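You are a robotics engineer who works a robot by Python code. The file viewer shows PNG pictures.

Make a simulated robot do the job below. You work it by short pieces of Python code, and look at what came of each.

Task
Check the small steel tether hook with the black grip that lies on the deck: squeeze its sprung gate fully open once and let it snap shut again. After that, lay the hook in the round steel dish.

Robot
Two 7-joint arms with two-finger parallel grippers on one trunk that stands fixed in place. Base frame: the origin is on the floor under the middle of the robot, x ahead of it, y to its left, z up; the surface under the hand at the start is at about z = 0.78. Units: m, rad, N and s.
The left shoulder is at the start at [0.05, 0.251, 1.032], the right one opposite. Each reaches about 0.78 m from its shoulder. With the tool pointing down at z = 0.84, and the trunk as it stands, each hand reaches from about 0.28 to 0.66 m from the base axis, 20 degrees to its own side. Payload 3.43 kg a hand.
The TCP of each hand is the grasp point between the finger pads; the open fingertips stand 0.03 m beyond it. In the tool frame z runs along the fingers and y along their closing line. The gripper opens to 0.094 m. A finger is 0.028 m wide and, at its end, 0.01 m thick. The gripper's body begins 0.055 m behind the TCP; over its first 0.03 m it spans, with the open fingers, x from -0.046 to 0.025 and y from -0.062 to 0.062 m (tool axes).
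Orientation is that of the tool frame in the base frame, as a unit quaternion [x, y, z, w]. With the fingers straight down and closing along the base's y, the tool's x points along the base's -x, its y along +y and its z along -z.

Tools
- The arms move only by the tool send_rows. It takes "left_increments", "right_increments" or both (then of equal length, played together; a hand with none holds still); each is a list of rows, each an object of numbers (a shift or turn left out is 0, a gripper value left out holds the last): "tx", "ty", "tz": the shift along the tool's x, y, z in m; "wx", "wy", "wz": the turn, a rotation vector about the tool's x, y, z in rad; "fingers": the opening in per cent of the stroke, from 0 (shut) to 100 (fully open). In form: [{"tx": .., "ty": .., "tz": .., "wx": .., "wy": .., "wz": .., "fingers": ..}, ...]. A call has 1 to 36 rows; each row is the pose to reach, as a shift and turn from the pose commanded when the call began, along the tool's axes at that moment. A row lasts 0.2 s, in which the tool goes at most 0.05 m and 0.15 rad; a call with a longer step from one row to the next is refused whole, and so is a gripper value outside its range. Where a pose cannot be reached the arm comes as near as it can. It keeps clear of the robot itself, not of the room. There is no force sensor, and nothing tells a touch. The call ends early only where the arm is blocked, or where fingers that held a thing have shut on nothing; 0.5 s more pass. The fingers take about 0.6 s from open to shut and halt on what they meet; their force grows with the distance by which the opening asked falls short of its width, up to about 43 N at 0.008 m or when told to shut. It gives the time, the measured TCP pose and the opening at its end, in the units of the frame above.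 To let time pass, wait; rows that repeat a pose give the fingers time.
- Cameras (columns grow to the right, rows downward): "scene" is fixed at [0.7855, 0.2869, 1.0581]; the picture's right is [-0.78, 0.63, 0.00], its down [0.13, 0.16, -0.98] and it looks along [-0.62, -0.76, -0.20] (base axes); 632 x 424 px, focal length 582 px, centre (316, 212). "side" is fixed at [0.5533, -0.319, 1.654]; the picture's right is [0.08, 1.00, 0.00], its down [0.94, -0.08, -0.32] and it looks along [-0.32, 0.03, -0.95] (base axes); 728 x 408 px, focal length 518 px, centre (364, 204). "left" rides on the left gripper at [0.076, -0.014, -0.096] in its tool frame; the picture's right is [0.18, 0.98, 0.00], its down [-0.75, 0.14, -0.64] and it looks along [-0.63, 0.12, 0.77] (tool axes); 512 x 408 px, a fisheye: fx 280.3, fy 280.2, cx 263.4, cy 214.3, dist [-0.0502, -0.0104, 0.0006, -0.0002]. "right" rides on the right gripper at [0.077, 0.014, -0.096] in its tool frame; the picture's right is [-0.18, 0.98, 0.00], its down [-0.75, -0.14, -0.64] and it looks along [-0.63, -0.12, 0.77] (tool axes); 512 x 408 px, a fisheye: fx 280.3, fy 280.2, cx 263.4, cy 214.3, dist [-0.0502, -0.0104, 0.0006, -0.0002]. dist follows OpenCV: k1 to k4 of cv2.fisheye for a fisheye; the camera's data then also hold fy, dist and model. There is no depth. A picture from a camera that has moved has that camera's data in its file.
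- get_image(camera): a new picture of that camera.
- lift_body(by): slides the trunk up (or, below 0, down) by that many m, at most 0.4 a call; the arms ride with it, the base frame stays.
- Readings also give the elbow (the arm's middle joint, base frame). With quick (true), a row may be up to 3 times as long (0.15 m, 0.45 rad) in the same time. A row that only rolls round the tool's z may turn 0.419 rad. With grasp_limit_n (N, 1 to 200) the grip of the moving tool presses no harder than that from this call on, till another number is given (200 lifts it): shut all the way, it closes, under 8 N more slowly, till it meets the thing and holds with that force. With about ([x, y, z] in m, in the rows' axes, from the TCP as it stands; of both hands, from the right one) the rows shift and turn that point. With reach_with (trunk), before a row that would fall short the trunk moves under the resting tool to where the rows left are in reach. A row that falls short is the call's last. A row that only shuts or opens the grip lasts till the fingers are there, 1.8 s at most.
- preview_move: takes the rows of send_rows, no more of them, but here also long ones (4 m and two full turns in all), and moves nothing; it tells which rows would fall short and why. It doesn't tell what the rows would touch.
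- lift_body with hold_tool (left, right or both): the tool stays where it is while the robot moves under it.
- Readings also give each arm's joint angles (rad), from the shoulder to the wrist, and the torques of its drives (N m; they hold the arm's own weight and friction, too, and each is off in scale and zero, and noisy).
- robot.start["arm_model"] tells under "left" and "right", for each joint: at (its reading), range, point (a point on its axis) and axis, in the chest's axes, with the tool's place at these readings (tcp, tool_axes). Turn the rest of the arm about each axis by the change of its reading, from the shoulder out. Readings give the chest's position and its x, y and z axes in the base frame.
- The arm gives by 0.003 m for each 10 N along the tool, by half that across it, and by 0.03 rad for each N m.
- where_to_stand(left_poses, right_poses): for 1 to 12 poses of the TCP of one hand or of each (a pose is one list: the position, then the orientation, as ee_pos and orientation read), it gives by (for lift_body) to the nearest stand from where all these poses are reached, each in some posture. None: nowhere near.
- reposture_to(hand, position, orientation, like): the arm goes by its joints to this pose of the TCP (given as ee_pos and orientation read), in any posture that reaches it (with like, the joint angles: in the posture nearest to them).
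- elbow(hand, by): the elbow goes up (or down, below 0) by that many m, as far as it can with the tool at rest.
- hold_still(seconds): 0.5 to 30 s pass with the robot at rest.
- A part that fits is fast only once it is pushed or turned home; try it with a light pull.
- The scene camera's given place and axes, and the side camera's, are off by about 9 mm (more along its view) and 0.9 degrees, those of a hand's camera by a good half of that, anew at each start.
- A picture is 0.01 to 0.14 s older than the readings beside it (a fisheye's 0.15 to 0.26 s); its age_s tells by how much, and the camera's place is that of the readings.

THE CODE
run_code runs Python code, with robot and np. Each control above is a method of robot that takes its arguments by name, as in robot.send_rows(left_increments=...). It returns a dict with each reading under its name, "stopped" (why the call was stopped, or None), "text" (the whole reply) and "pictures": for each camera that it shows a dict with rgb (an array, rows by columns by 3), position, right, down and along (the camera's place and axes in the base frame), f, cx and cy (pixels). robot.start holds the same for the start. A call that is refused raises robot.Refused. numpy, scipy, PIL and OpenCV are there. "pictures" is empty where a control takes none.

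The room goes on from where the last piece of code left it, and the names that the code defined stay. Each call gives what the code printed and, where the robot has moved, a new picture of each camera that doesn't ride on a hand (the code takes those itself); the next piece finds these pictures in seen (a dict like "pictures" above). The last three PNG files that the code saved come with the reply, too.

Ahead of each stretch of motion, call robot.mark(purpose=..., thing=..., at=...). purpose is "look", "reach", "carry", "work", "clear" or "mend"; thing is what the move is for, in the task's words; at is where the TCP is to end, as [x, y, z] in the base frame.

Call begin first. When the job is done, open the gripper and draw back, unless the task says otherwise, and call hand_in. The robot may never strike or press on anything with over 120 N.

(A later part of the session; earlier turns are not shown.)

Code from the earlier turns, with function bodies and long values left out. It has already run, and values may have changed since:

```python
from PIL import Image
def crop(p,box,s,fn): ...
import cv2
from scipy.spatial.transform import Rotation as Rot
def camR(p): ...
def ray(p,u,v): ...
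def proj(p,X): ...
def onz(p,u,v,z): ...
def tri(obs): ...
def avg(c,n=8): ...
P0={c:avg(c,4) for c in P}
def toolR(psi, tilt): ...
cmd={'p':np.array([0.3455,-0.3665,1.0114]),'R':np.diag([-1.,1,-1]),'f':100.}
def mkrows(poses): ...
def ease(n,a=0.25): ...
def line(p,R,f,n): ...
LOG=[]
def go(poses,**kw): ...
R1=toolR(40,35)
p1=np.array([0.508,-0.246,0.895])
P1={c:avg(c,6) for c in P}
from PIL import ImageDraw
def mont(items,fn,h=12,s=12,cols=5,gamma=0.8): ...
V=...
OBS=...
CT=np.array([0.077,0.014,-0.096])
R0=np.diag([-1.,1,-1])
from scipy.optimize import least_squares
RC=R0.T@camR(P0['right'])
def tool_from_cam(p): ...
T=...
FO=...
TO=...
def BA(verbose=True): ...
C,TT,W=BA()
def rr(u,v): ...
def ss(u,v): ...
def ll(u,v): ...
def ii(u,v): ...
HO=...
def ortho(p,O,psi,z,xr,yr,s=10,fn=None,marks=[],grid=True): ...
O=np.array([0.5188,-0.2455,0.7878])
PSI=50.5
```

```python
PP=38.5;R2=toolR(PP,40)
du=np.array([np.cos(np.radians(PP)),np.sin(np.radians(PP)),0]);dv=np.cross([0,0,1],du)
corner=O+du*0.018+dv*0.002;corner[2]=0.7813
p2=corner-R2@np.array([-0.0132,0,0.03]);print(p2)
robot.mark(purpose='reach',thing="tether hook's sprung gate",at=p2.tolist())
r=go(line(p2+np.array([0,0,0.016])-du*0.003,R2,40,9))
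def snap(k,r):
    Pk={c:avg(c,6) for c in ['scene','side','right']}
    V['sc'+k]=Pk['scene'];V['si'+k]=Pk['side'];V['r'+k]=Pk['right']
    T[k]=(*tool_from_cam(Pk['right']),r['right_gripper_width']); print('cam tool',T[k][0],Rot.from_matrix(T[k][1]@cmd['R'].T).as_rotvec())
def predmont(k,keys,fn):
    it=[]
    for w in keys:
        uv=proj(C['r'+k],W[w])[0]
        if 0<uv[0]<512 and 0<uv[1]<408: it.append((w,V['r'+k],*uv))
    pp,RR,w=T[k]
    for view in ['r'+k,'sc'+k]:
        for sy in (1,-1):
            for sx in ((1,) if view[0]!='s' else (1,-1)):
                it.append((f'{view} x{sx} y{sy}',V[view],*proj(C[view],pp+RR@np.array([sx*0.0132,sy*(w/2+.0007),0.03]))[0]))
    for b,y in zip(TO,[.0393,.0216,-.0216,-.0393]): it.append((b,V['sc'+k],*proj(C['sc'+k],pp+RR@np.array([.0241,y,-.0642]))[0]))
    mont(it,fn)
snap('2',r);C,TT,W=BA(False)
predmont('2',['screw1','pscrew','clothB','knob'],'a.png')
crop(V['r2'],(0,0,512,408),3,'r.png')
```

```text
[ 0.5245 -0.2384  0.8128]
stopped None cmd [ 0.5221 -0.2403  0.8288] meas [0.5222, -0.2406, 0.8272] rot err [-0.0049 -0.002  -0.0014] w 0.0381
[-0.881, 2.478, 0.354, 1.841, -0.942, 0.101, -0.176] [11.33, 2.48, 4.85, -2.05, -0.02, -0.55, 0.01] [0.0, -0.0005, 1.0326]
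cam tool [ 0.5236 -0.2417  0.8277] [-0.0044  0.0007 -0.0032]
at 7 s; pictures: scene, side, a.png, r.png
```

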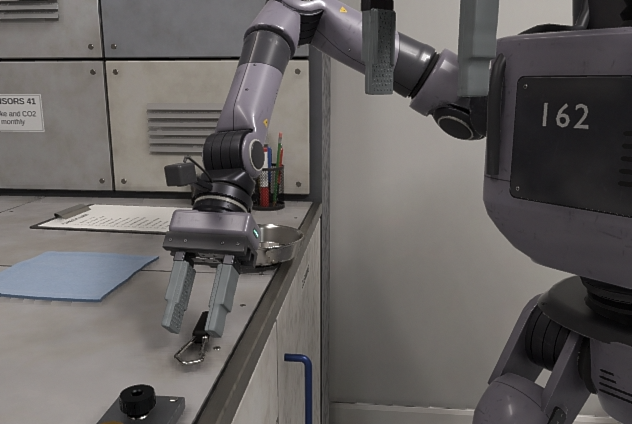

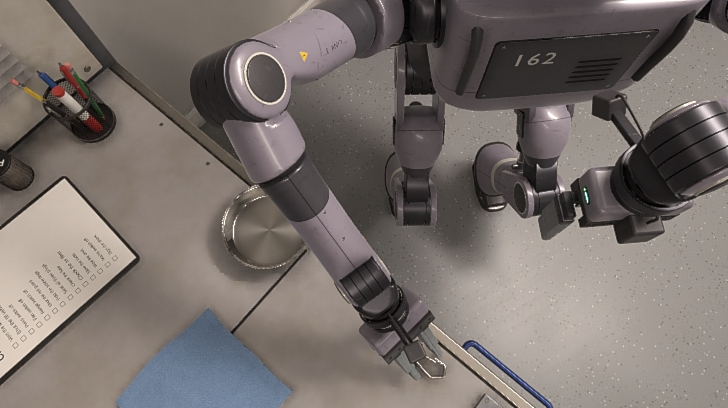

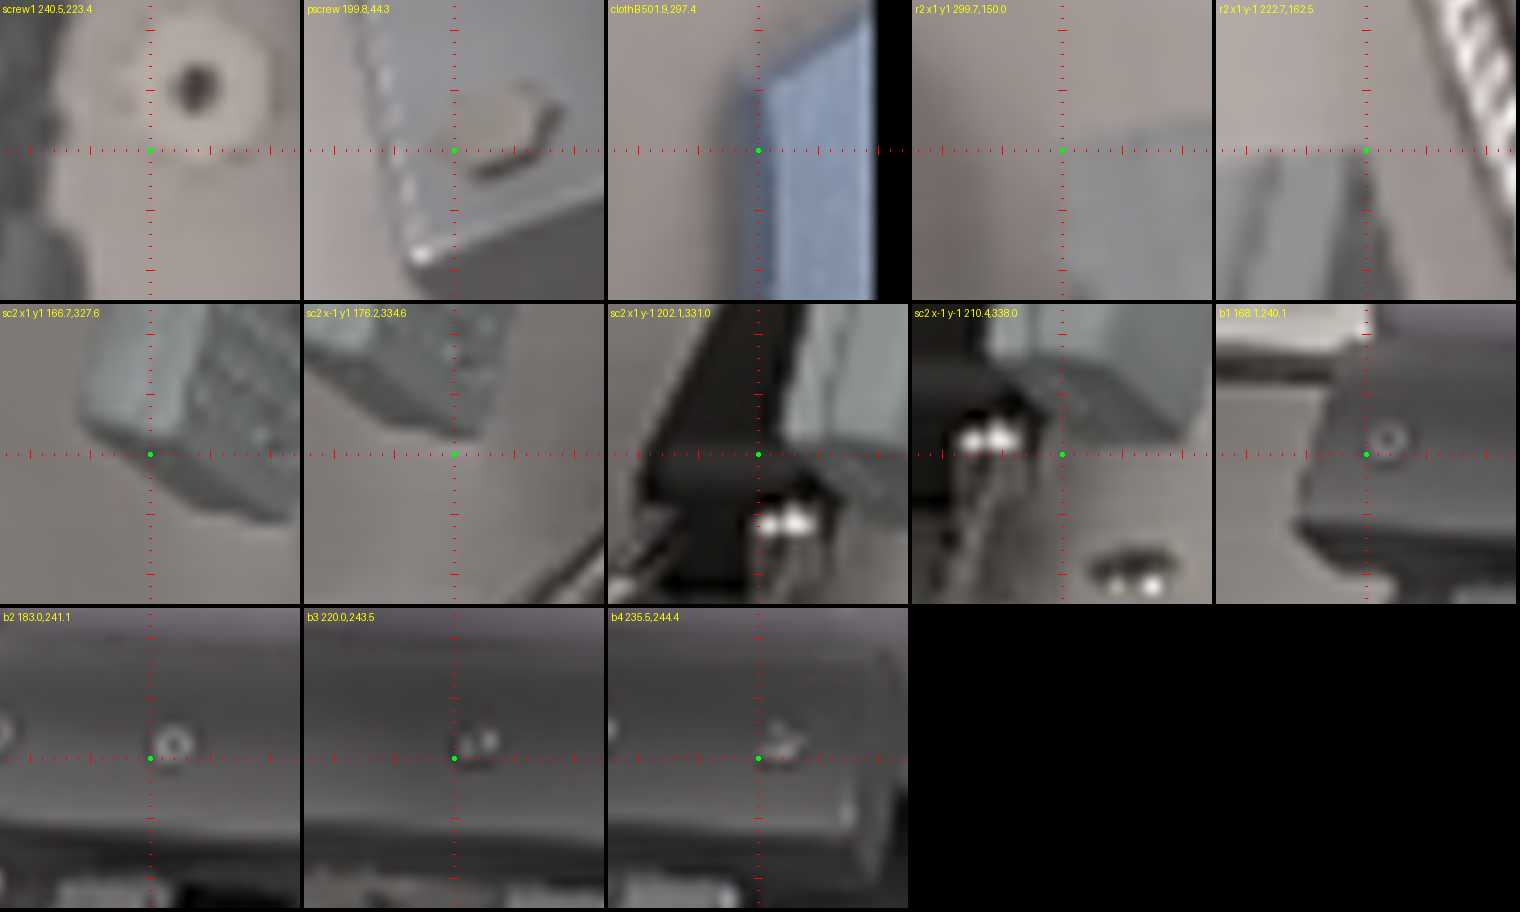

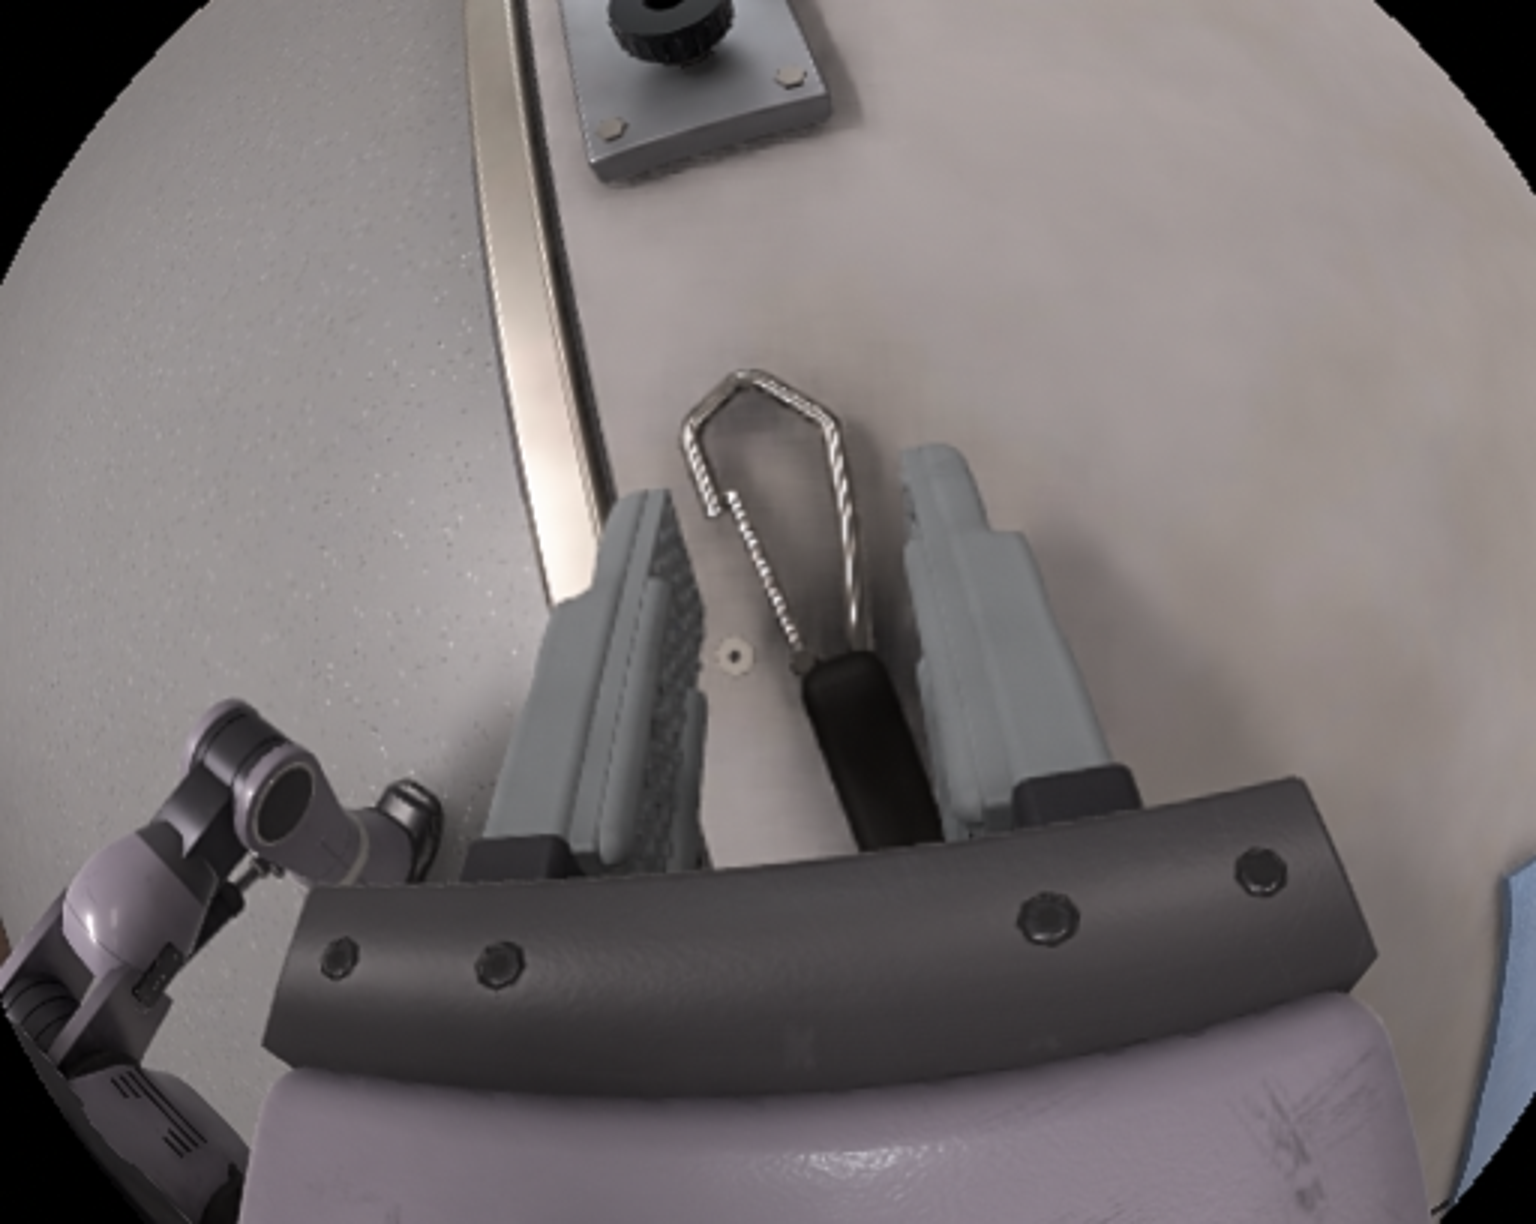

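```python
OBS['screw1']['r2']=(244.4,218.2);OBS['pscrew']['r2']=(203.3,42.3);OBS['clothB']['r2']=(502.5,292)
FO+=[('r2','2',1,1,299.9,150),('r2','2',1,-1,222.7,162.6),('sc2','2',1,1,168.9,326),('sc2','2',-1,1,178.3,333.3),('sc2','2',1,-1,204.1,330),('sc2','2',-1,-1,212.4,337)]
for b,uv in zip(TO,[(169.9,238.8),(184.9,239.9),(221.8,242.2),(237.3,243.1)]): TO[b].append(('sc2','2',*uv))
def prior(k,i):
    c,r=LOG[i]; a,Ra=tool_from_cam(V['r'+k])
    T[k]=(0.4*c['p']+.3*a+.3*np.array(r['right_ee_pos']),Rot.from_matrix([Ra,Rot.from_quat(r['right_orientation']).as_matrix(),c['R']]).mean().as_matrix(),T[k][2])
prior('1',0);prior('2',1);T['0']=(np.array([0.3457,-0.3663,1.0111]),R0,0.094)
C,TT,W=BA()
print(TT['2'][0]-cmd['p'],Rot.from_matrix(TT['2'][1]@cmd['R'].T).as_rotvec(),TT['1'][0]-p1)
for k in HO: print(k,tri([(C[c],*uv) for c,uv in HO[k].items()]))
pp,RR,w=TT['2']
cs=[pp+RR@np.array([-0.0132,sy*w/2,.03]) for sy in (1,-1)];print(cs)
ortho(C['r2'],O,PP,0.7878,(-30,75),(-35,45),14,'a.png',marks=[cs])
```

```text
cost 26.19142593245912 [('clothBr2', array([0.4, 1.2]))]
[[ 0.0003 -0.0031 -0.0183 -0.0179  0.0002  0.0032]
 [-0.0007  0.0018  0.0002  0.0004 -0.0045  0.007 ]
 [-0.002   0.0001 -0.0079 -0.0054  0.0013  0.0058]
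 [-0.0022 -0.0015  0.0001 -0.0024  0.011  -0.0003]
 [ 0.0001  0.     -0.      0.0007  0.      0.0001]
 [ 0.0003  0.0001 -0.0004 -0.0009 -0.0014  0.0013]
 [ 0.0002  0.0002 -0.0001 -0.0003 -0.0001  0.0004]
 [-0.0006 -0.0002  0.0005  0.0002  0.0013 -0.0008]] [ 0.0131  0.0008  0.0242 -0.0645  0.0394  0.0216]
screw1 [ 0.5096 -0.2267  0.7793] [0.0005 0.0004 0.0006]
screw2 [ 0.4211 -0.3145  0.7794] [0.0006 0.0006 0.0006]
clothA [ 0.4194 -0.5737  0.7847] [0.0009 0.0014 0.0013]
clothB [ 0.562  -0.4391  0.7851] [0.0007 0.0009 0.001 ]
dish [ 0.2961 -0.4673  0.7929] [0.001  0.0014 0.0034]
paperA [ 0.3221 -0.6976  0.7842] [0.0013 0.0021 0.0017]
pscrew [ 0.6024 -0.1387  0.7922] [0.0006 0.0005 0.0006]
knob [ 0.6347 -0.1374  0.8108] [0.0008 0.0007 0.0007]
seam [ 0.3176 -0.3912  0.7787] [0.0008 0.0009 0.0008]
[-0.0001 -0.0007 -0.0003] [-0.0029  0.0009 -0.0023] [ 0.0001 -0.0005 -0.0007]
n4 (array([ 0.56  , -0.221 ,  0.7883]), [0.0004, 0.0006, 0.0007, 0.0011])
n3 (array([ 0.5605, -0.2   ,  0.788 ]), [0.0009, 0.0014, 0.0005, 0.0014])
n2 (array([ 0.5444, -0.1963,  0.7876]), [0.0015, 0.0007, 0.0012, 0.0002])
hinge (array([ 0.5163, -0.2406,  0.7883]), [0.0006, 0.0003, 0.0005, 0.0004])
[array([ 0.541 , -0.2503,  0.797 ]), array([ 0.5174, -0.2205,  0.797 ])]
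at 7 s; pictures: a.png
```

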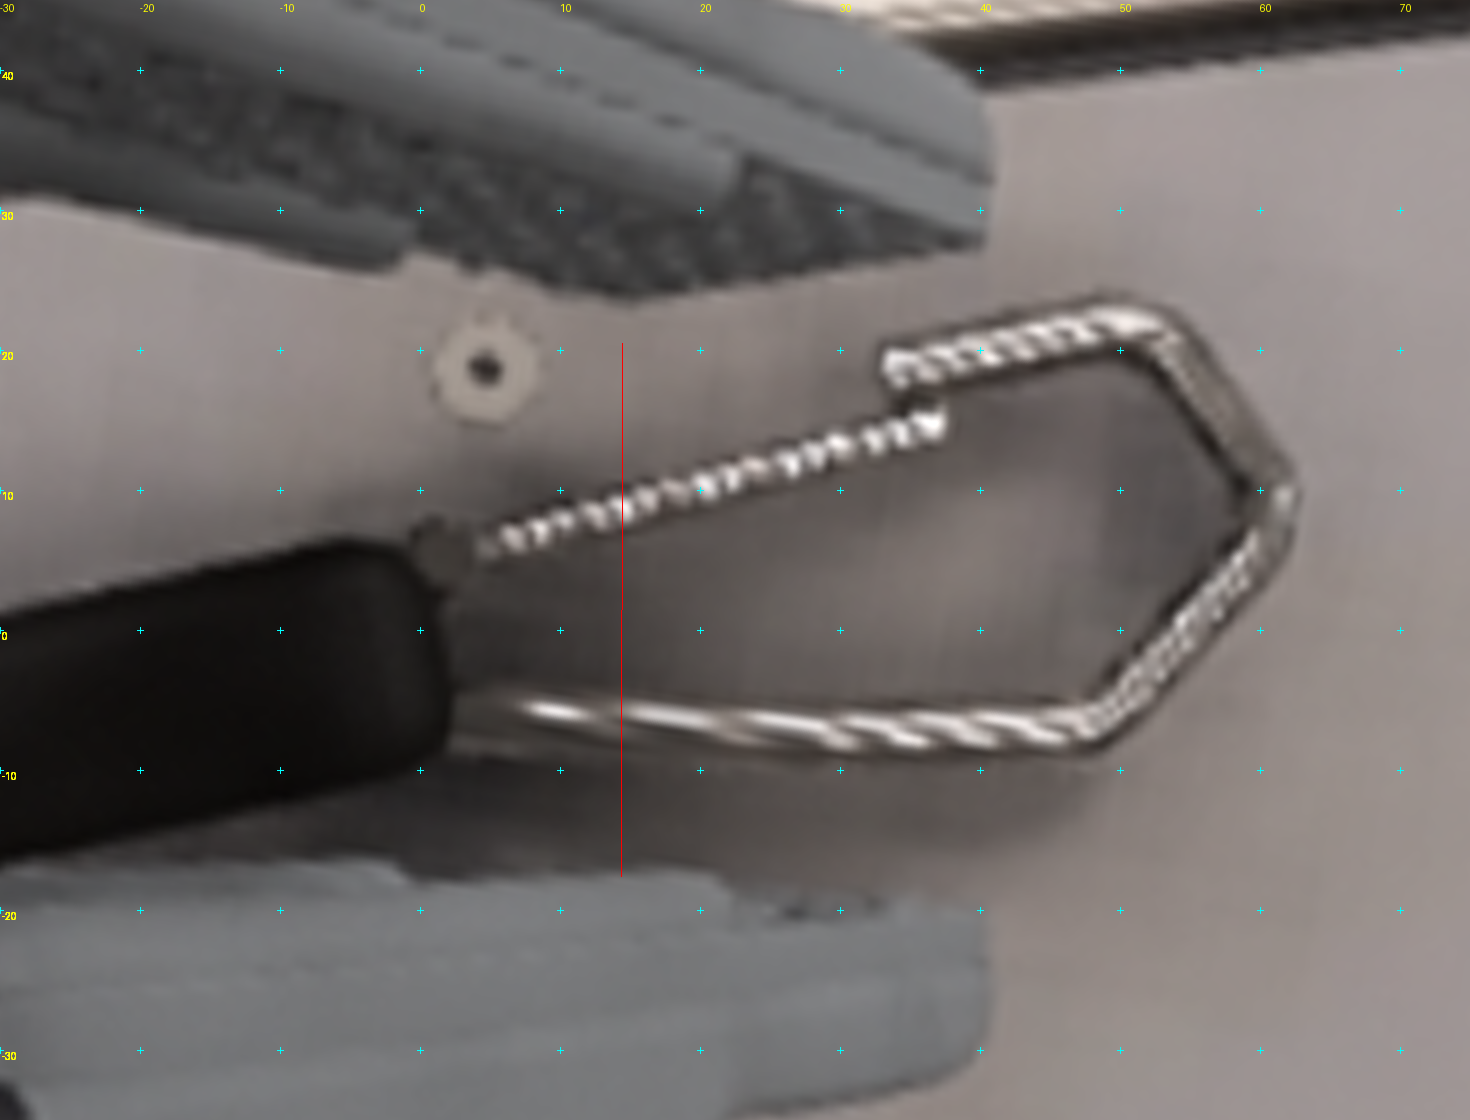

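```python
p3=cmd['p']+du*0.0054-dv*0.0005+np.array([0,0,-0.0157])
robot.mark(purpose='reach',thing="tether hook's sprung gate",at=p3.tolist())
r=go(line(p3,R2,40,4))
snap('3',r);prior('3',2);C,TT,W=BA(False)
predmont('3',['screw1','pscrew','clothB','knob'],'a.png')
crop(V['r3'],(170,80,350,290),6,'r.png')
crop(V['sc3'],(150,295,250,380),10,'sc.png')
```

```text
stopped None cmd [ 0.5267 -0.2373  0.8131] meas [0.5259, -0.2378, 0.8135] rot err [-0.0049 -0.002  -0.0014] w 0.0381
[-0.935, 2.503, 0.36, 1.813, -0.942, 0.065, -0.176] [11.86, 2.49, 4.37, -1.95, 0.04, -0.64, 0.1] [0.0, -0.0004, 1.0326]
cam tool [ 0.5259 -0.2383  0.8132] [-0.0026  0.0008  0.0013]
at 8 s; pictures: scene, side, a.png, r.png, sc.png
```

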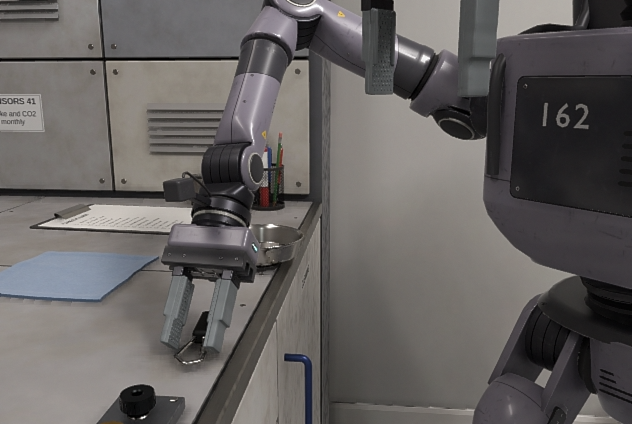

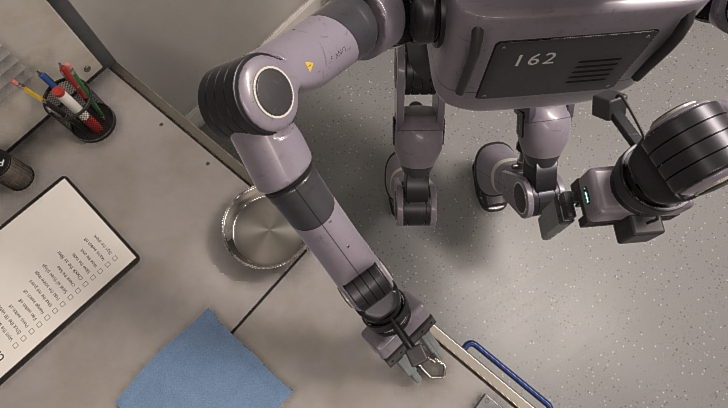

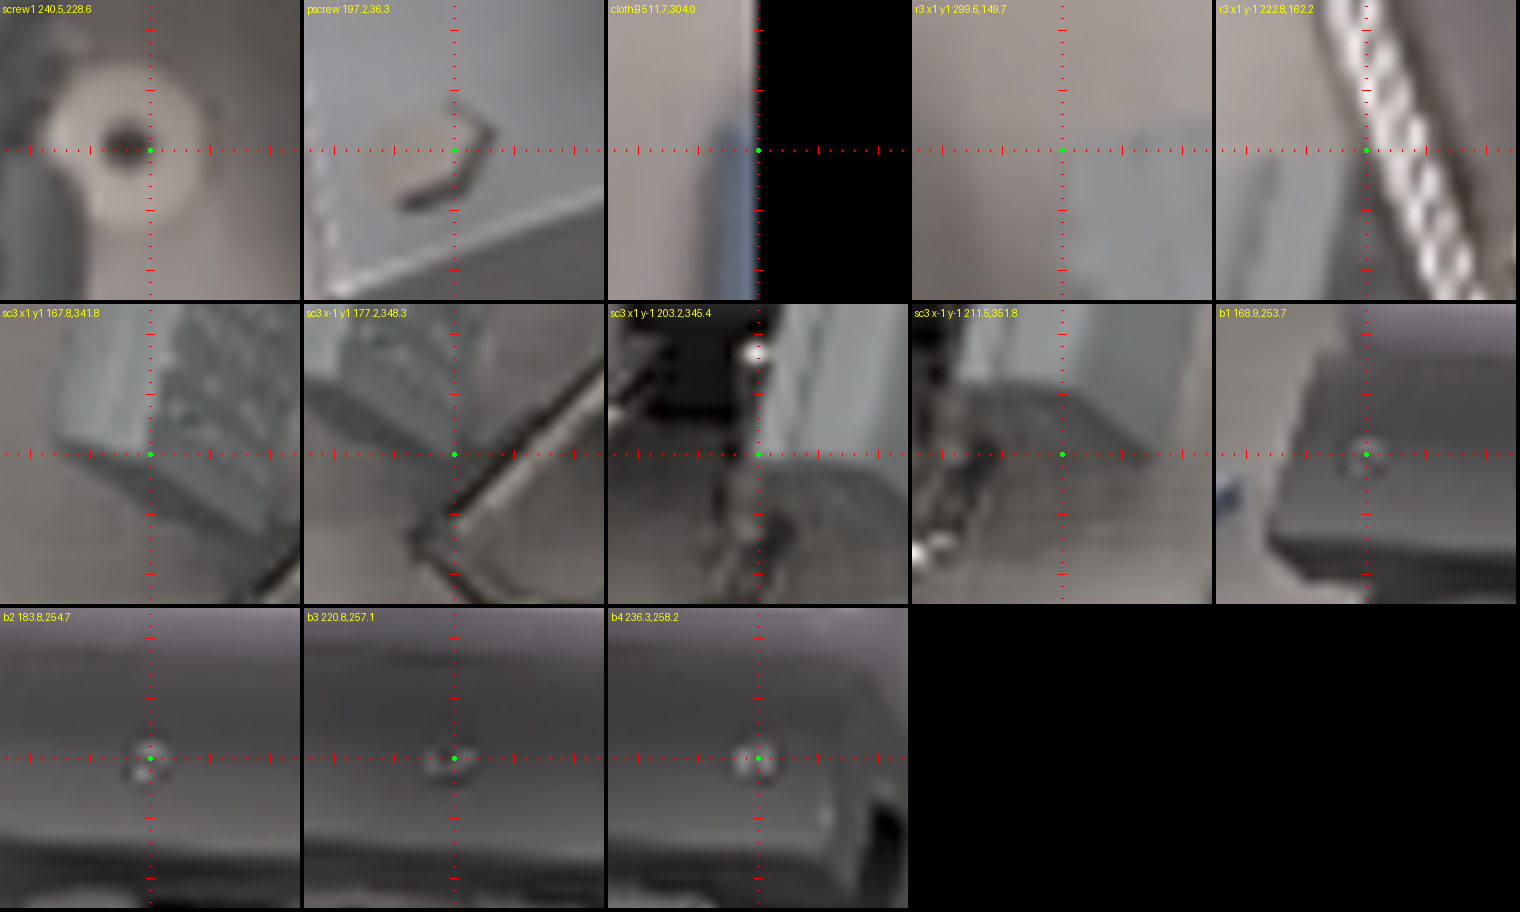

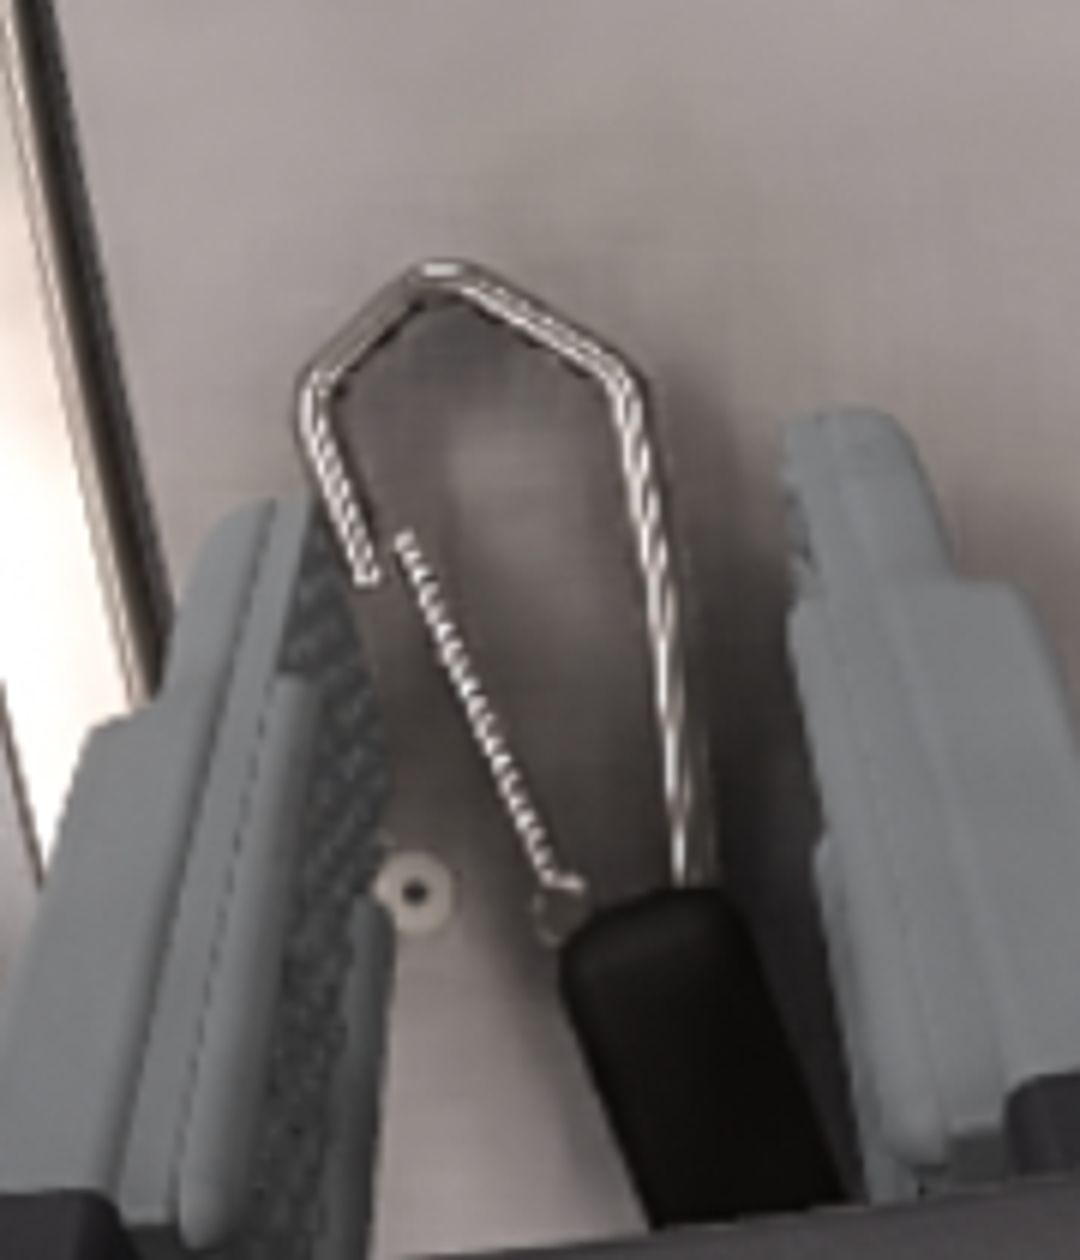

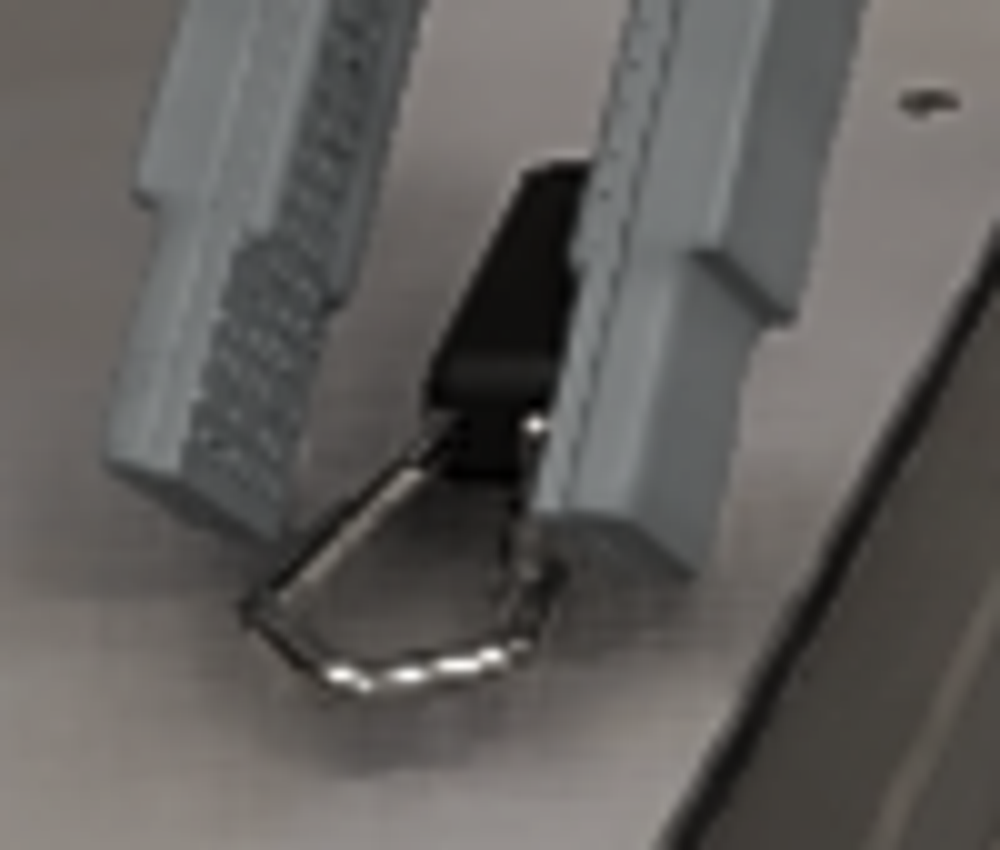

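```python
robot.mark(purpose='work',thing="tether hook's sprung gate",at=p3.tolist())
r=go([(p3,R2,f) for f in (30,22,14,0)],grasp_limit_n=22)
snap('4',r)
crop(V['r4'],(170,80,350,290),6,'r.png')
crop(V['sc4'],(150,295,250,380),10,'sc.png')
crop(V['si4'],(380,325,470,395),10,'si.png')
```

```text
stopped None cmd [ 0.5267 -0.2373  0.8131] meas [0.5264, -0.2383, 0.8133] rot err [-0.0019 -0.003  -0.0027] w 0.0119
[-0.939, 2.498, 0.365, 1.81, -0.942, 0.066, -0.178] [12.0, 2.59, 4.39, -1.25, 0.13, -0.61, 0.05] [-0.0001, -0.0004, 1.0326]
cam tool [ 0.528  -0.2387  0.812 ] [-0.0019 -0.0006 -0.0015]
at 11 s; pictures: scene, side, r.png, sc.png, si.png
```

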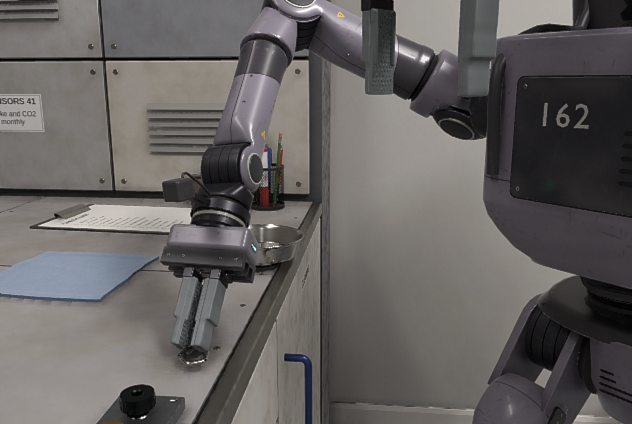

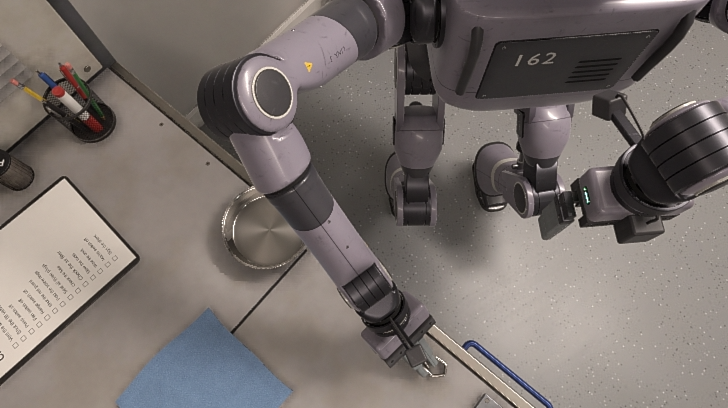

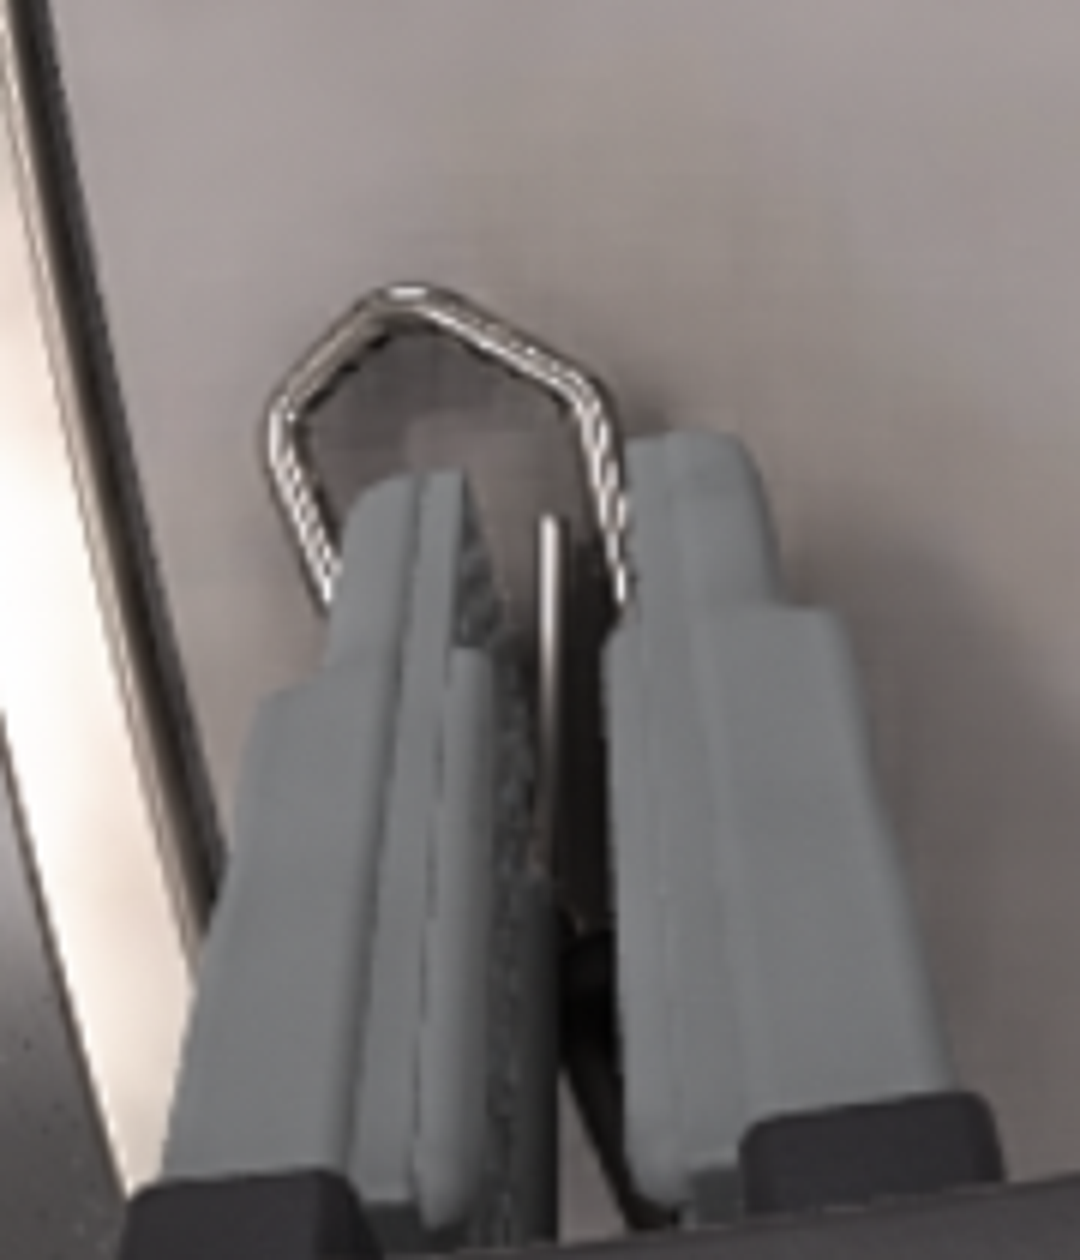

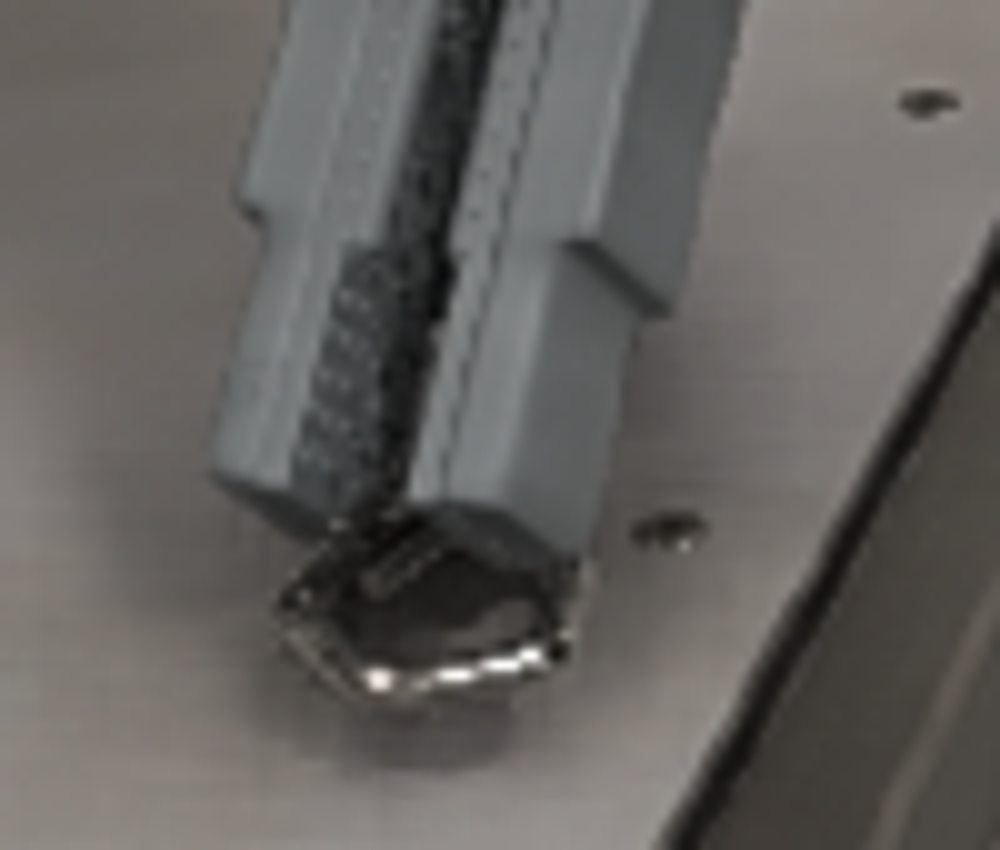

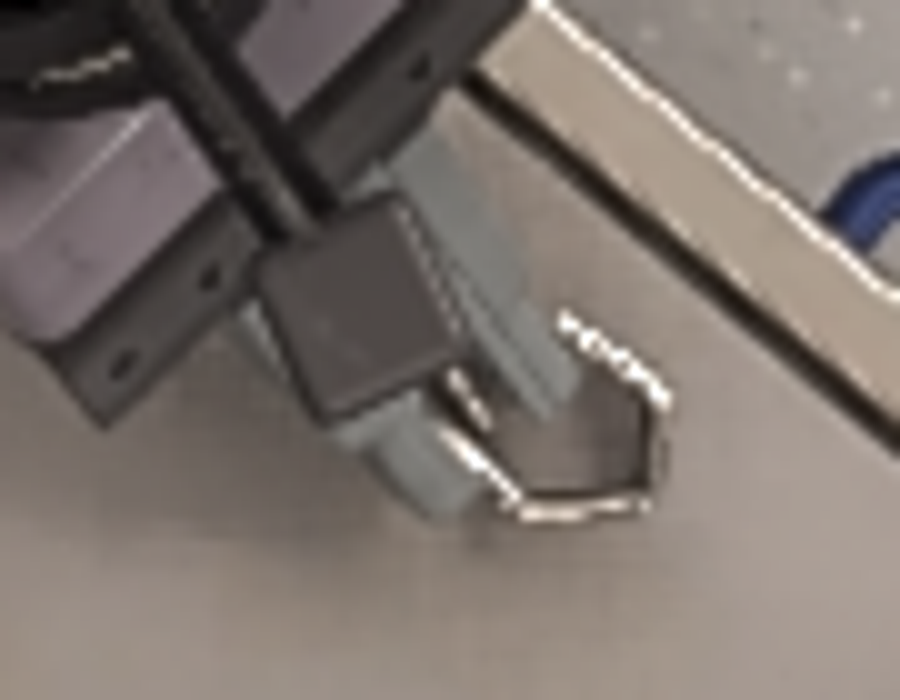

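```python
OBS['screw1']['r3']=(238.5,228.4);OBS['pscrew']['r3']=(195.0,36.4)
for b,uv in zip(TO,[(168.6,254),(183.5,255),(220.5,257.3),(236,258.3)]): TO[b].append(('sc3','3',*uv))
C,TT,W=BA(False)
def like(c,p):
    q=dict(c);q['rgb']=(255*(p['rgb']/255.)**0.6).astype(np.uint8);return q
ortho(like(C['r3'],V['r3']),O,PP,0.7878,(-15,70),(-20,35),16,'a.png')
ortho(like(C['r3'],V['r4']),O,PP,0.7878,(-15,70),(-20,35),16,'b.png')
```

```text
at 11 s; pictures: a.png, b.png
```

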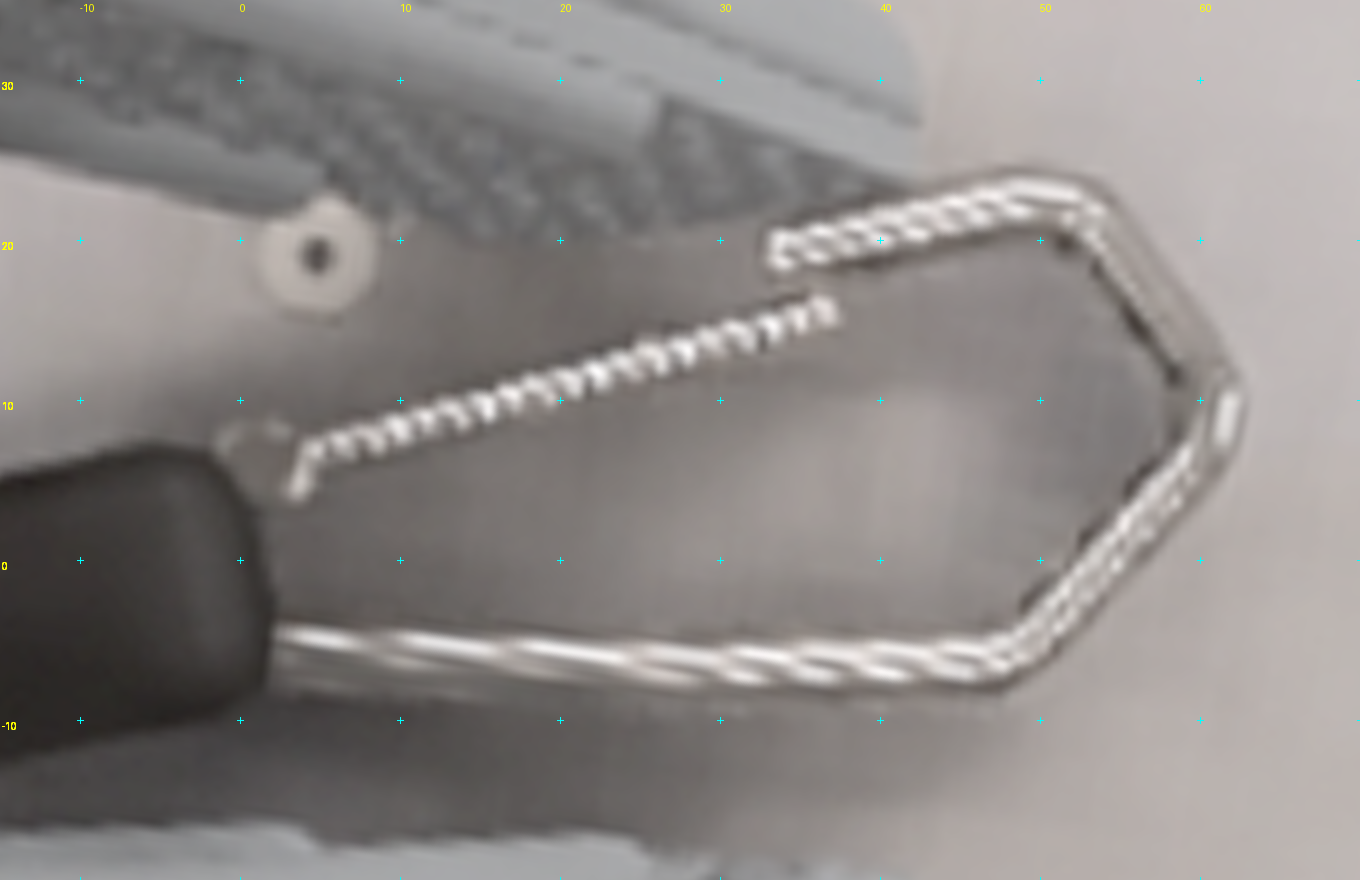

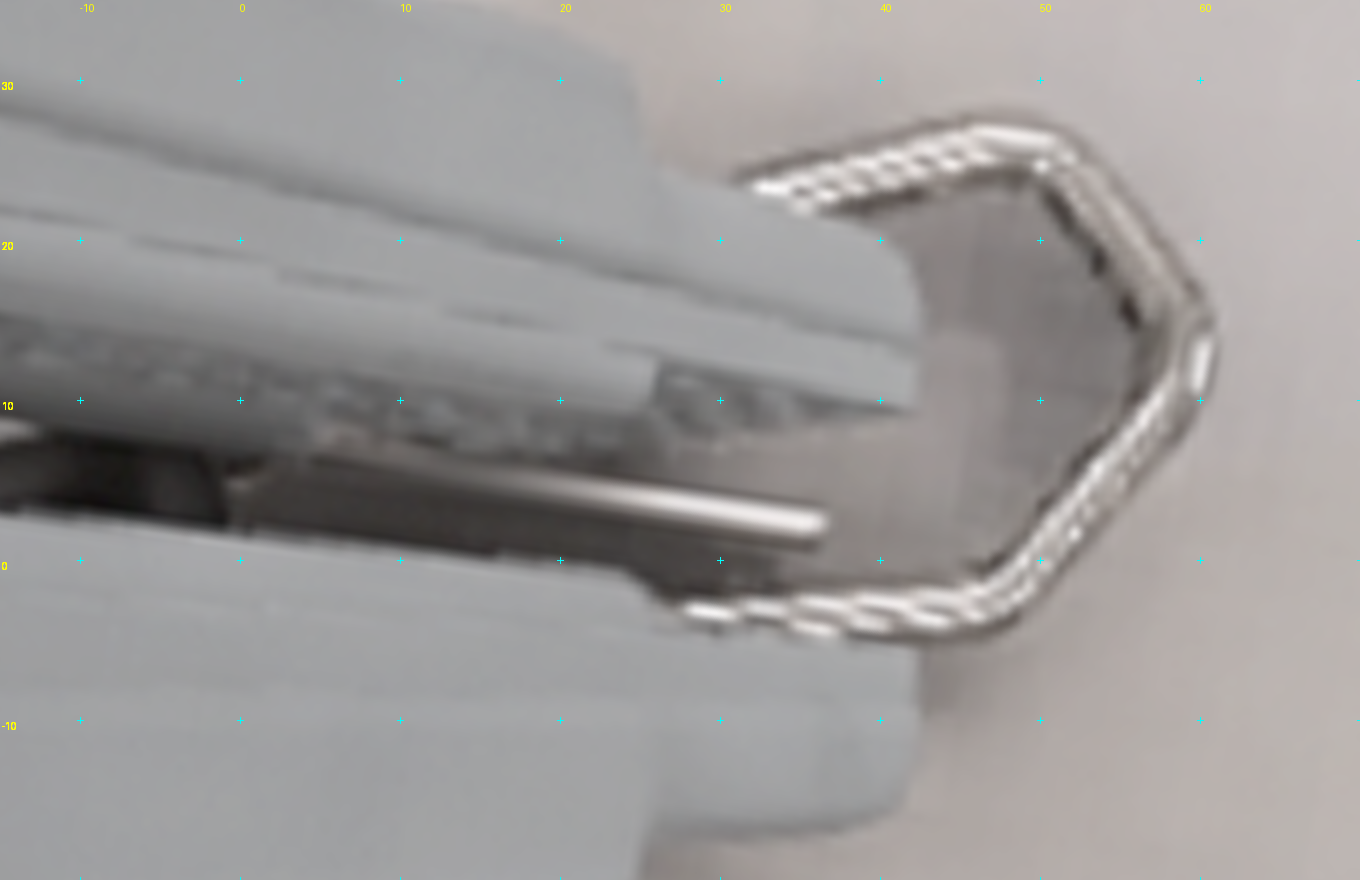

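```python
robot.mark(purpose='work',thing="tether hook's sprung gate",at=p3.tolist())
r=go([(p3,R2,0)],grasp_limit_n=38)
snap('5',r)
ortho(like(C['r3'],V['r5']),O,PP,0.7878,(-15,70),(-20,35),16,'b.png')
crop(V['sc5'],(150,295,250,380),10,'sc.png')
```

```text
stopped None cmd [ 0.5267 -0.2373  0.8131] meas [0.5264, -0.2382, 0.8133] rot err [-0.0007 -0.0006 -0.0019] w 0.0114
[-0.939, 2.498, 0.365, 1.81, -0.942, 0.066, -0.18] [11.95, 2.13, 4.34, -1.57, -0.03, -0.58, 0.03] [-0.0001, -0.0004, 1.0326]
cam tool [ 0.5279 -0.2387  0.8121] [-0.0012 -0.0004 -0.0016]
at 11 s; pictures: scene, side, b.png, sc.png
```

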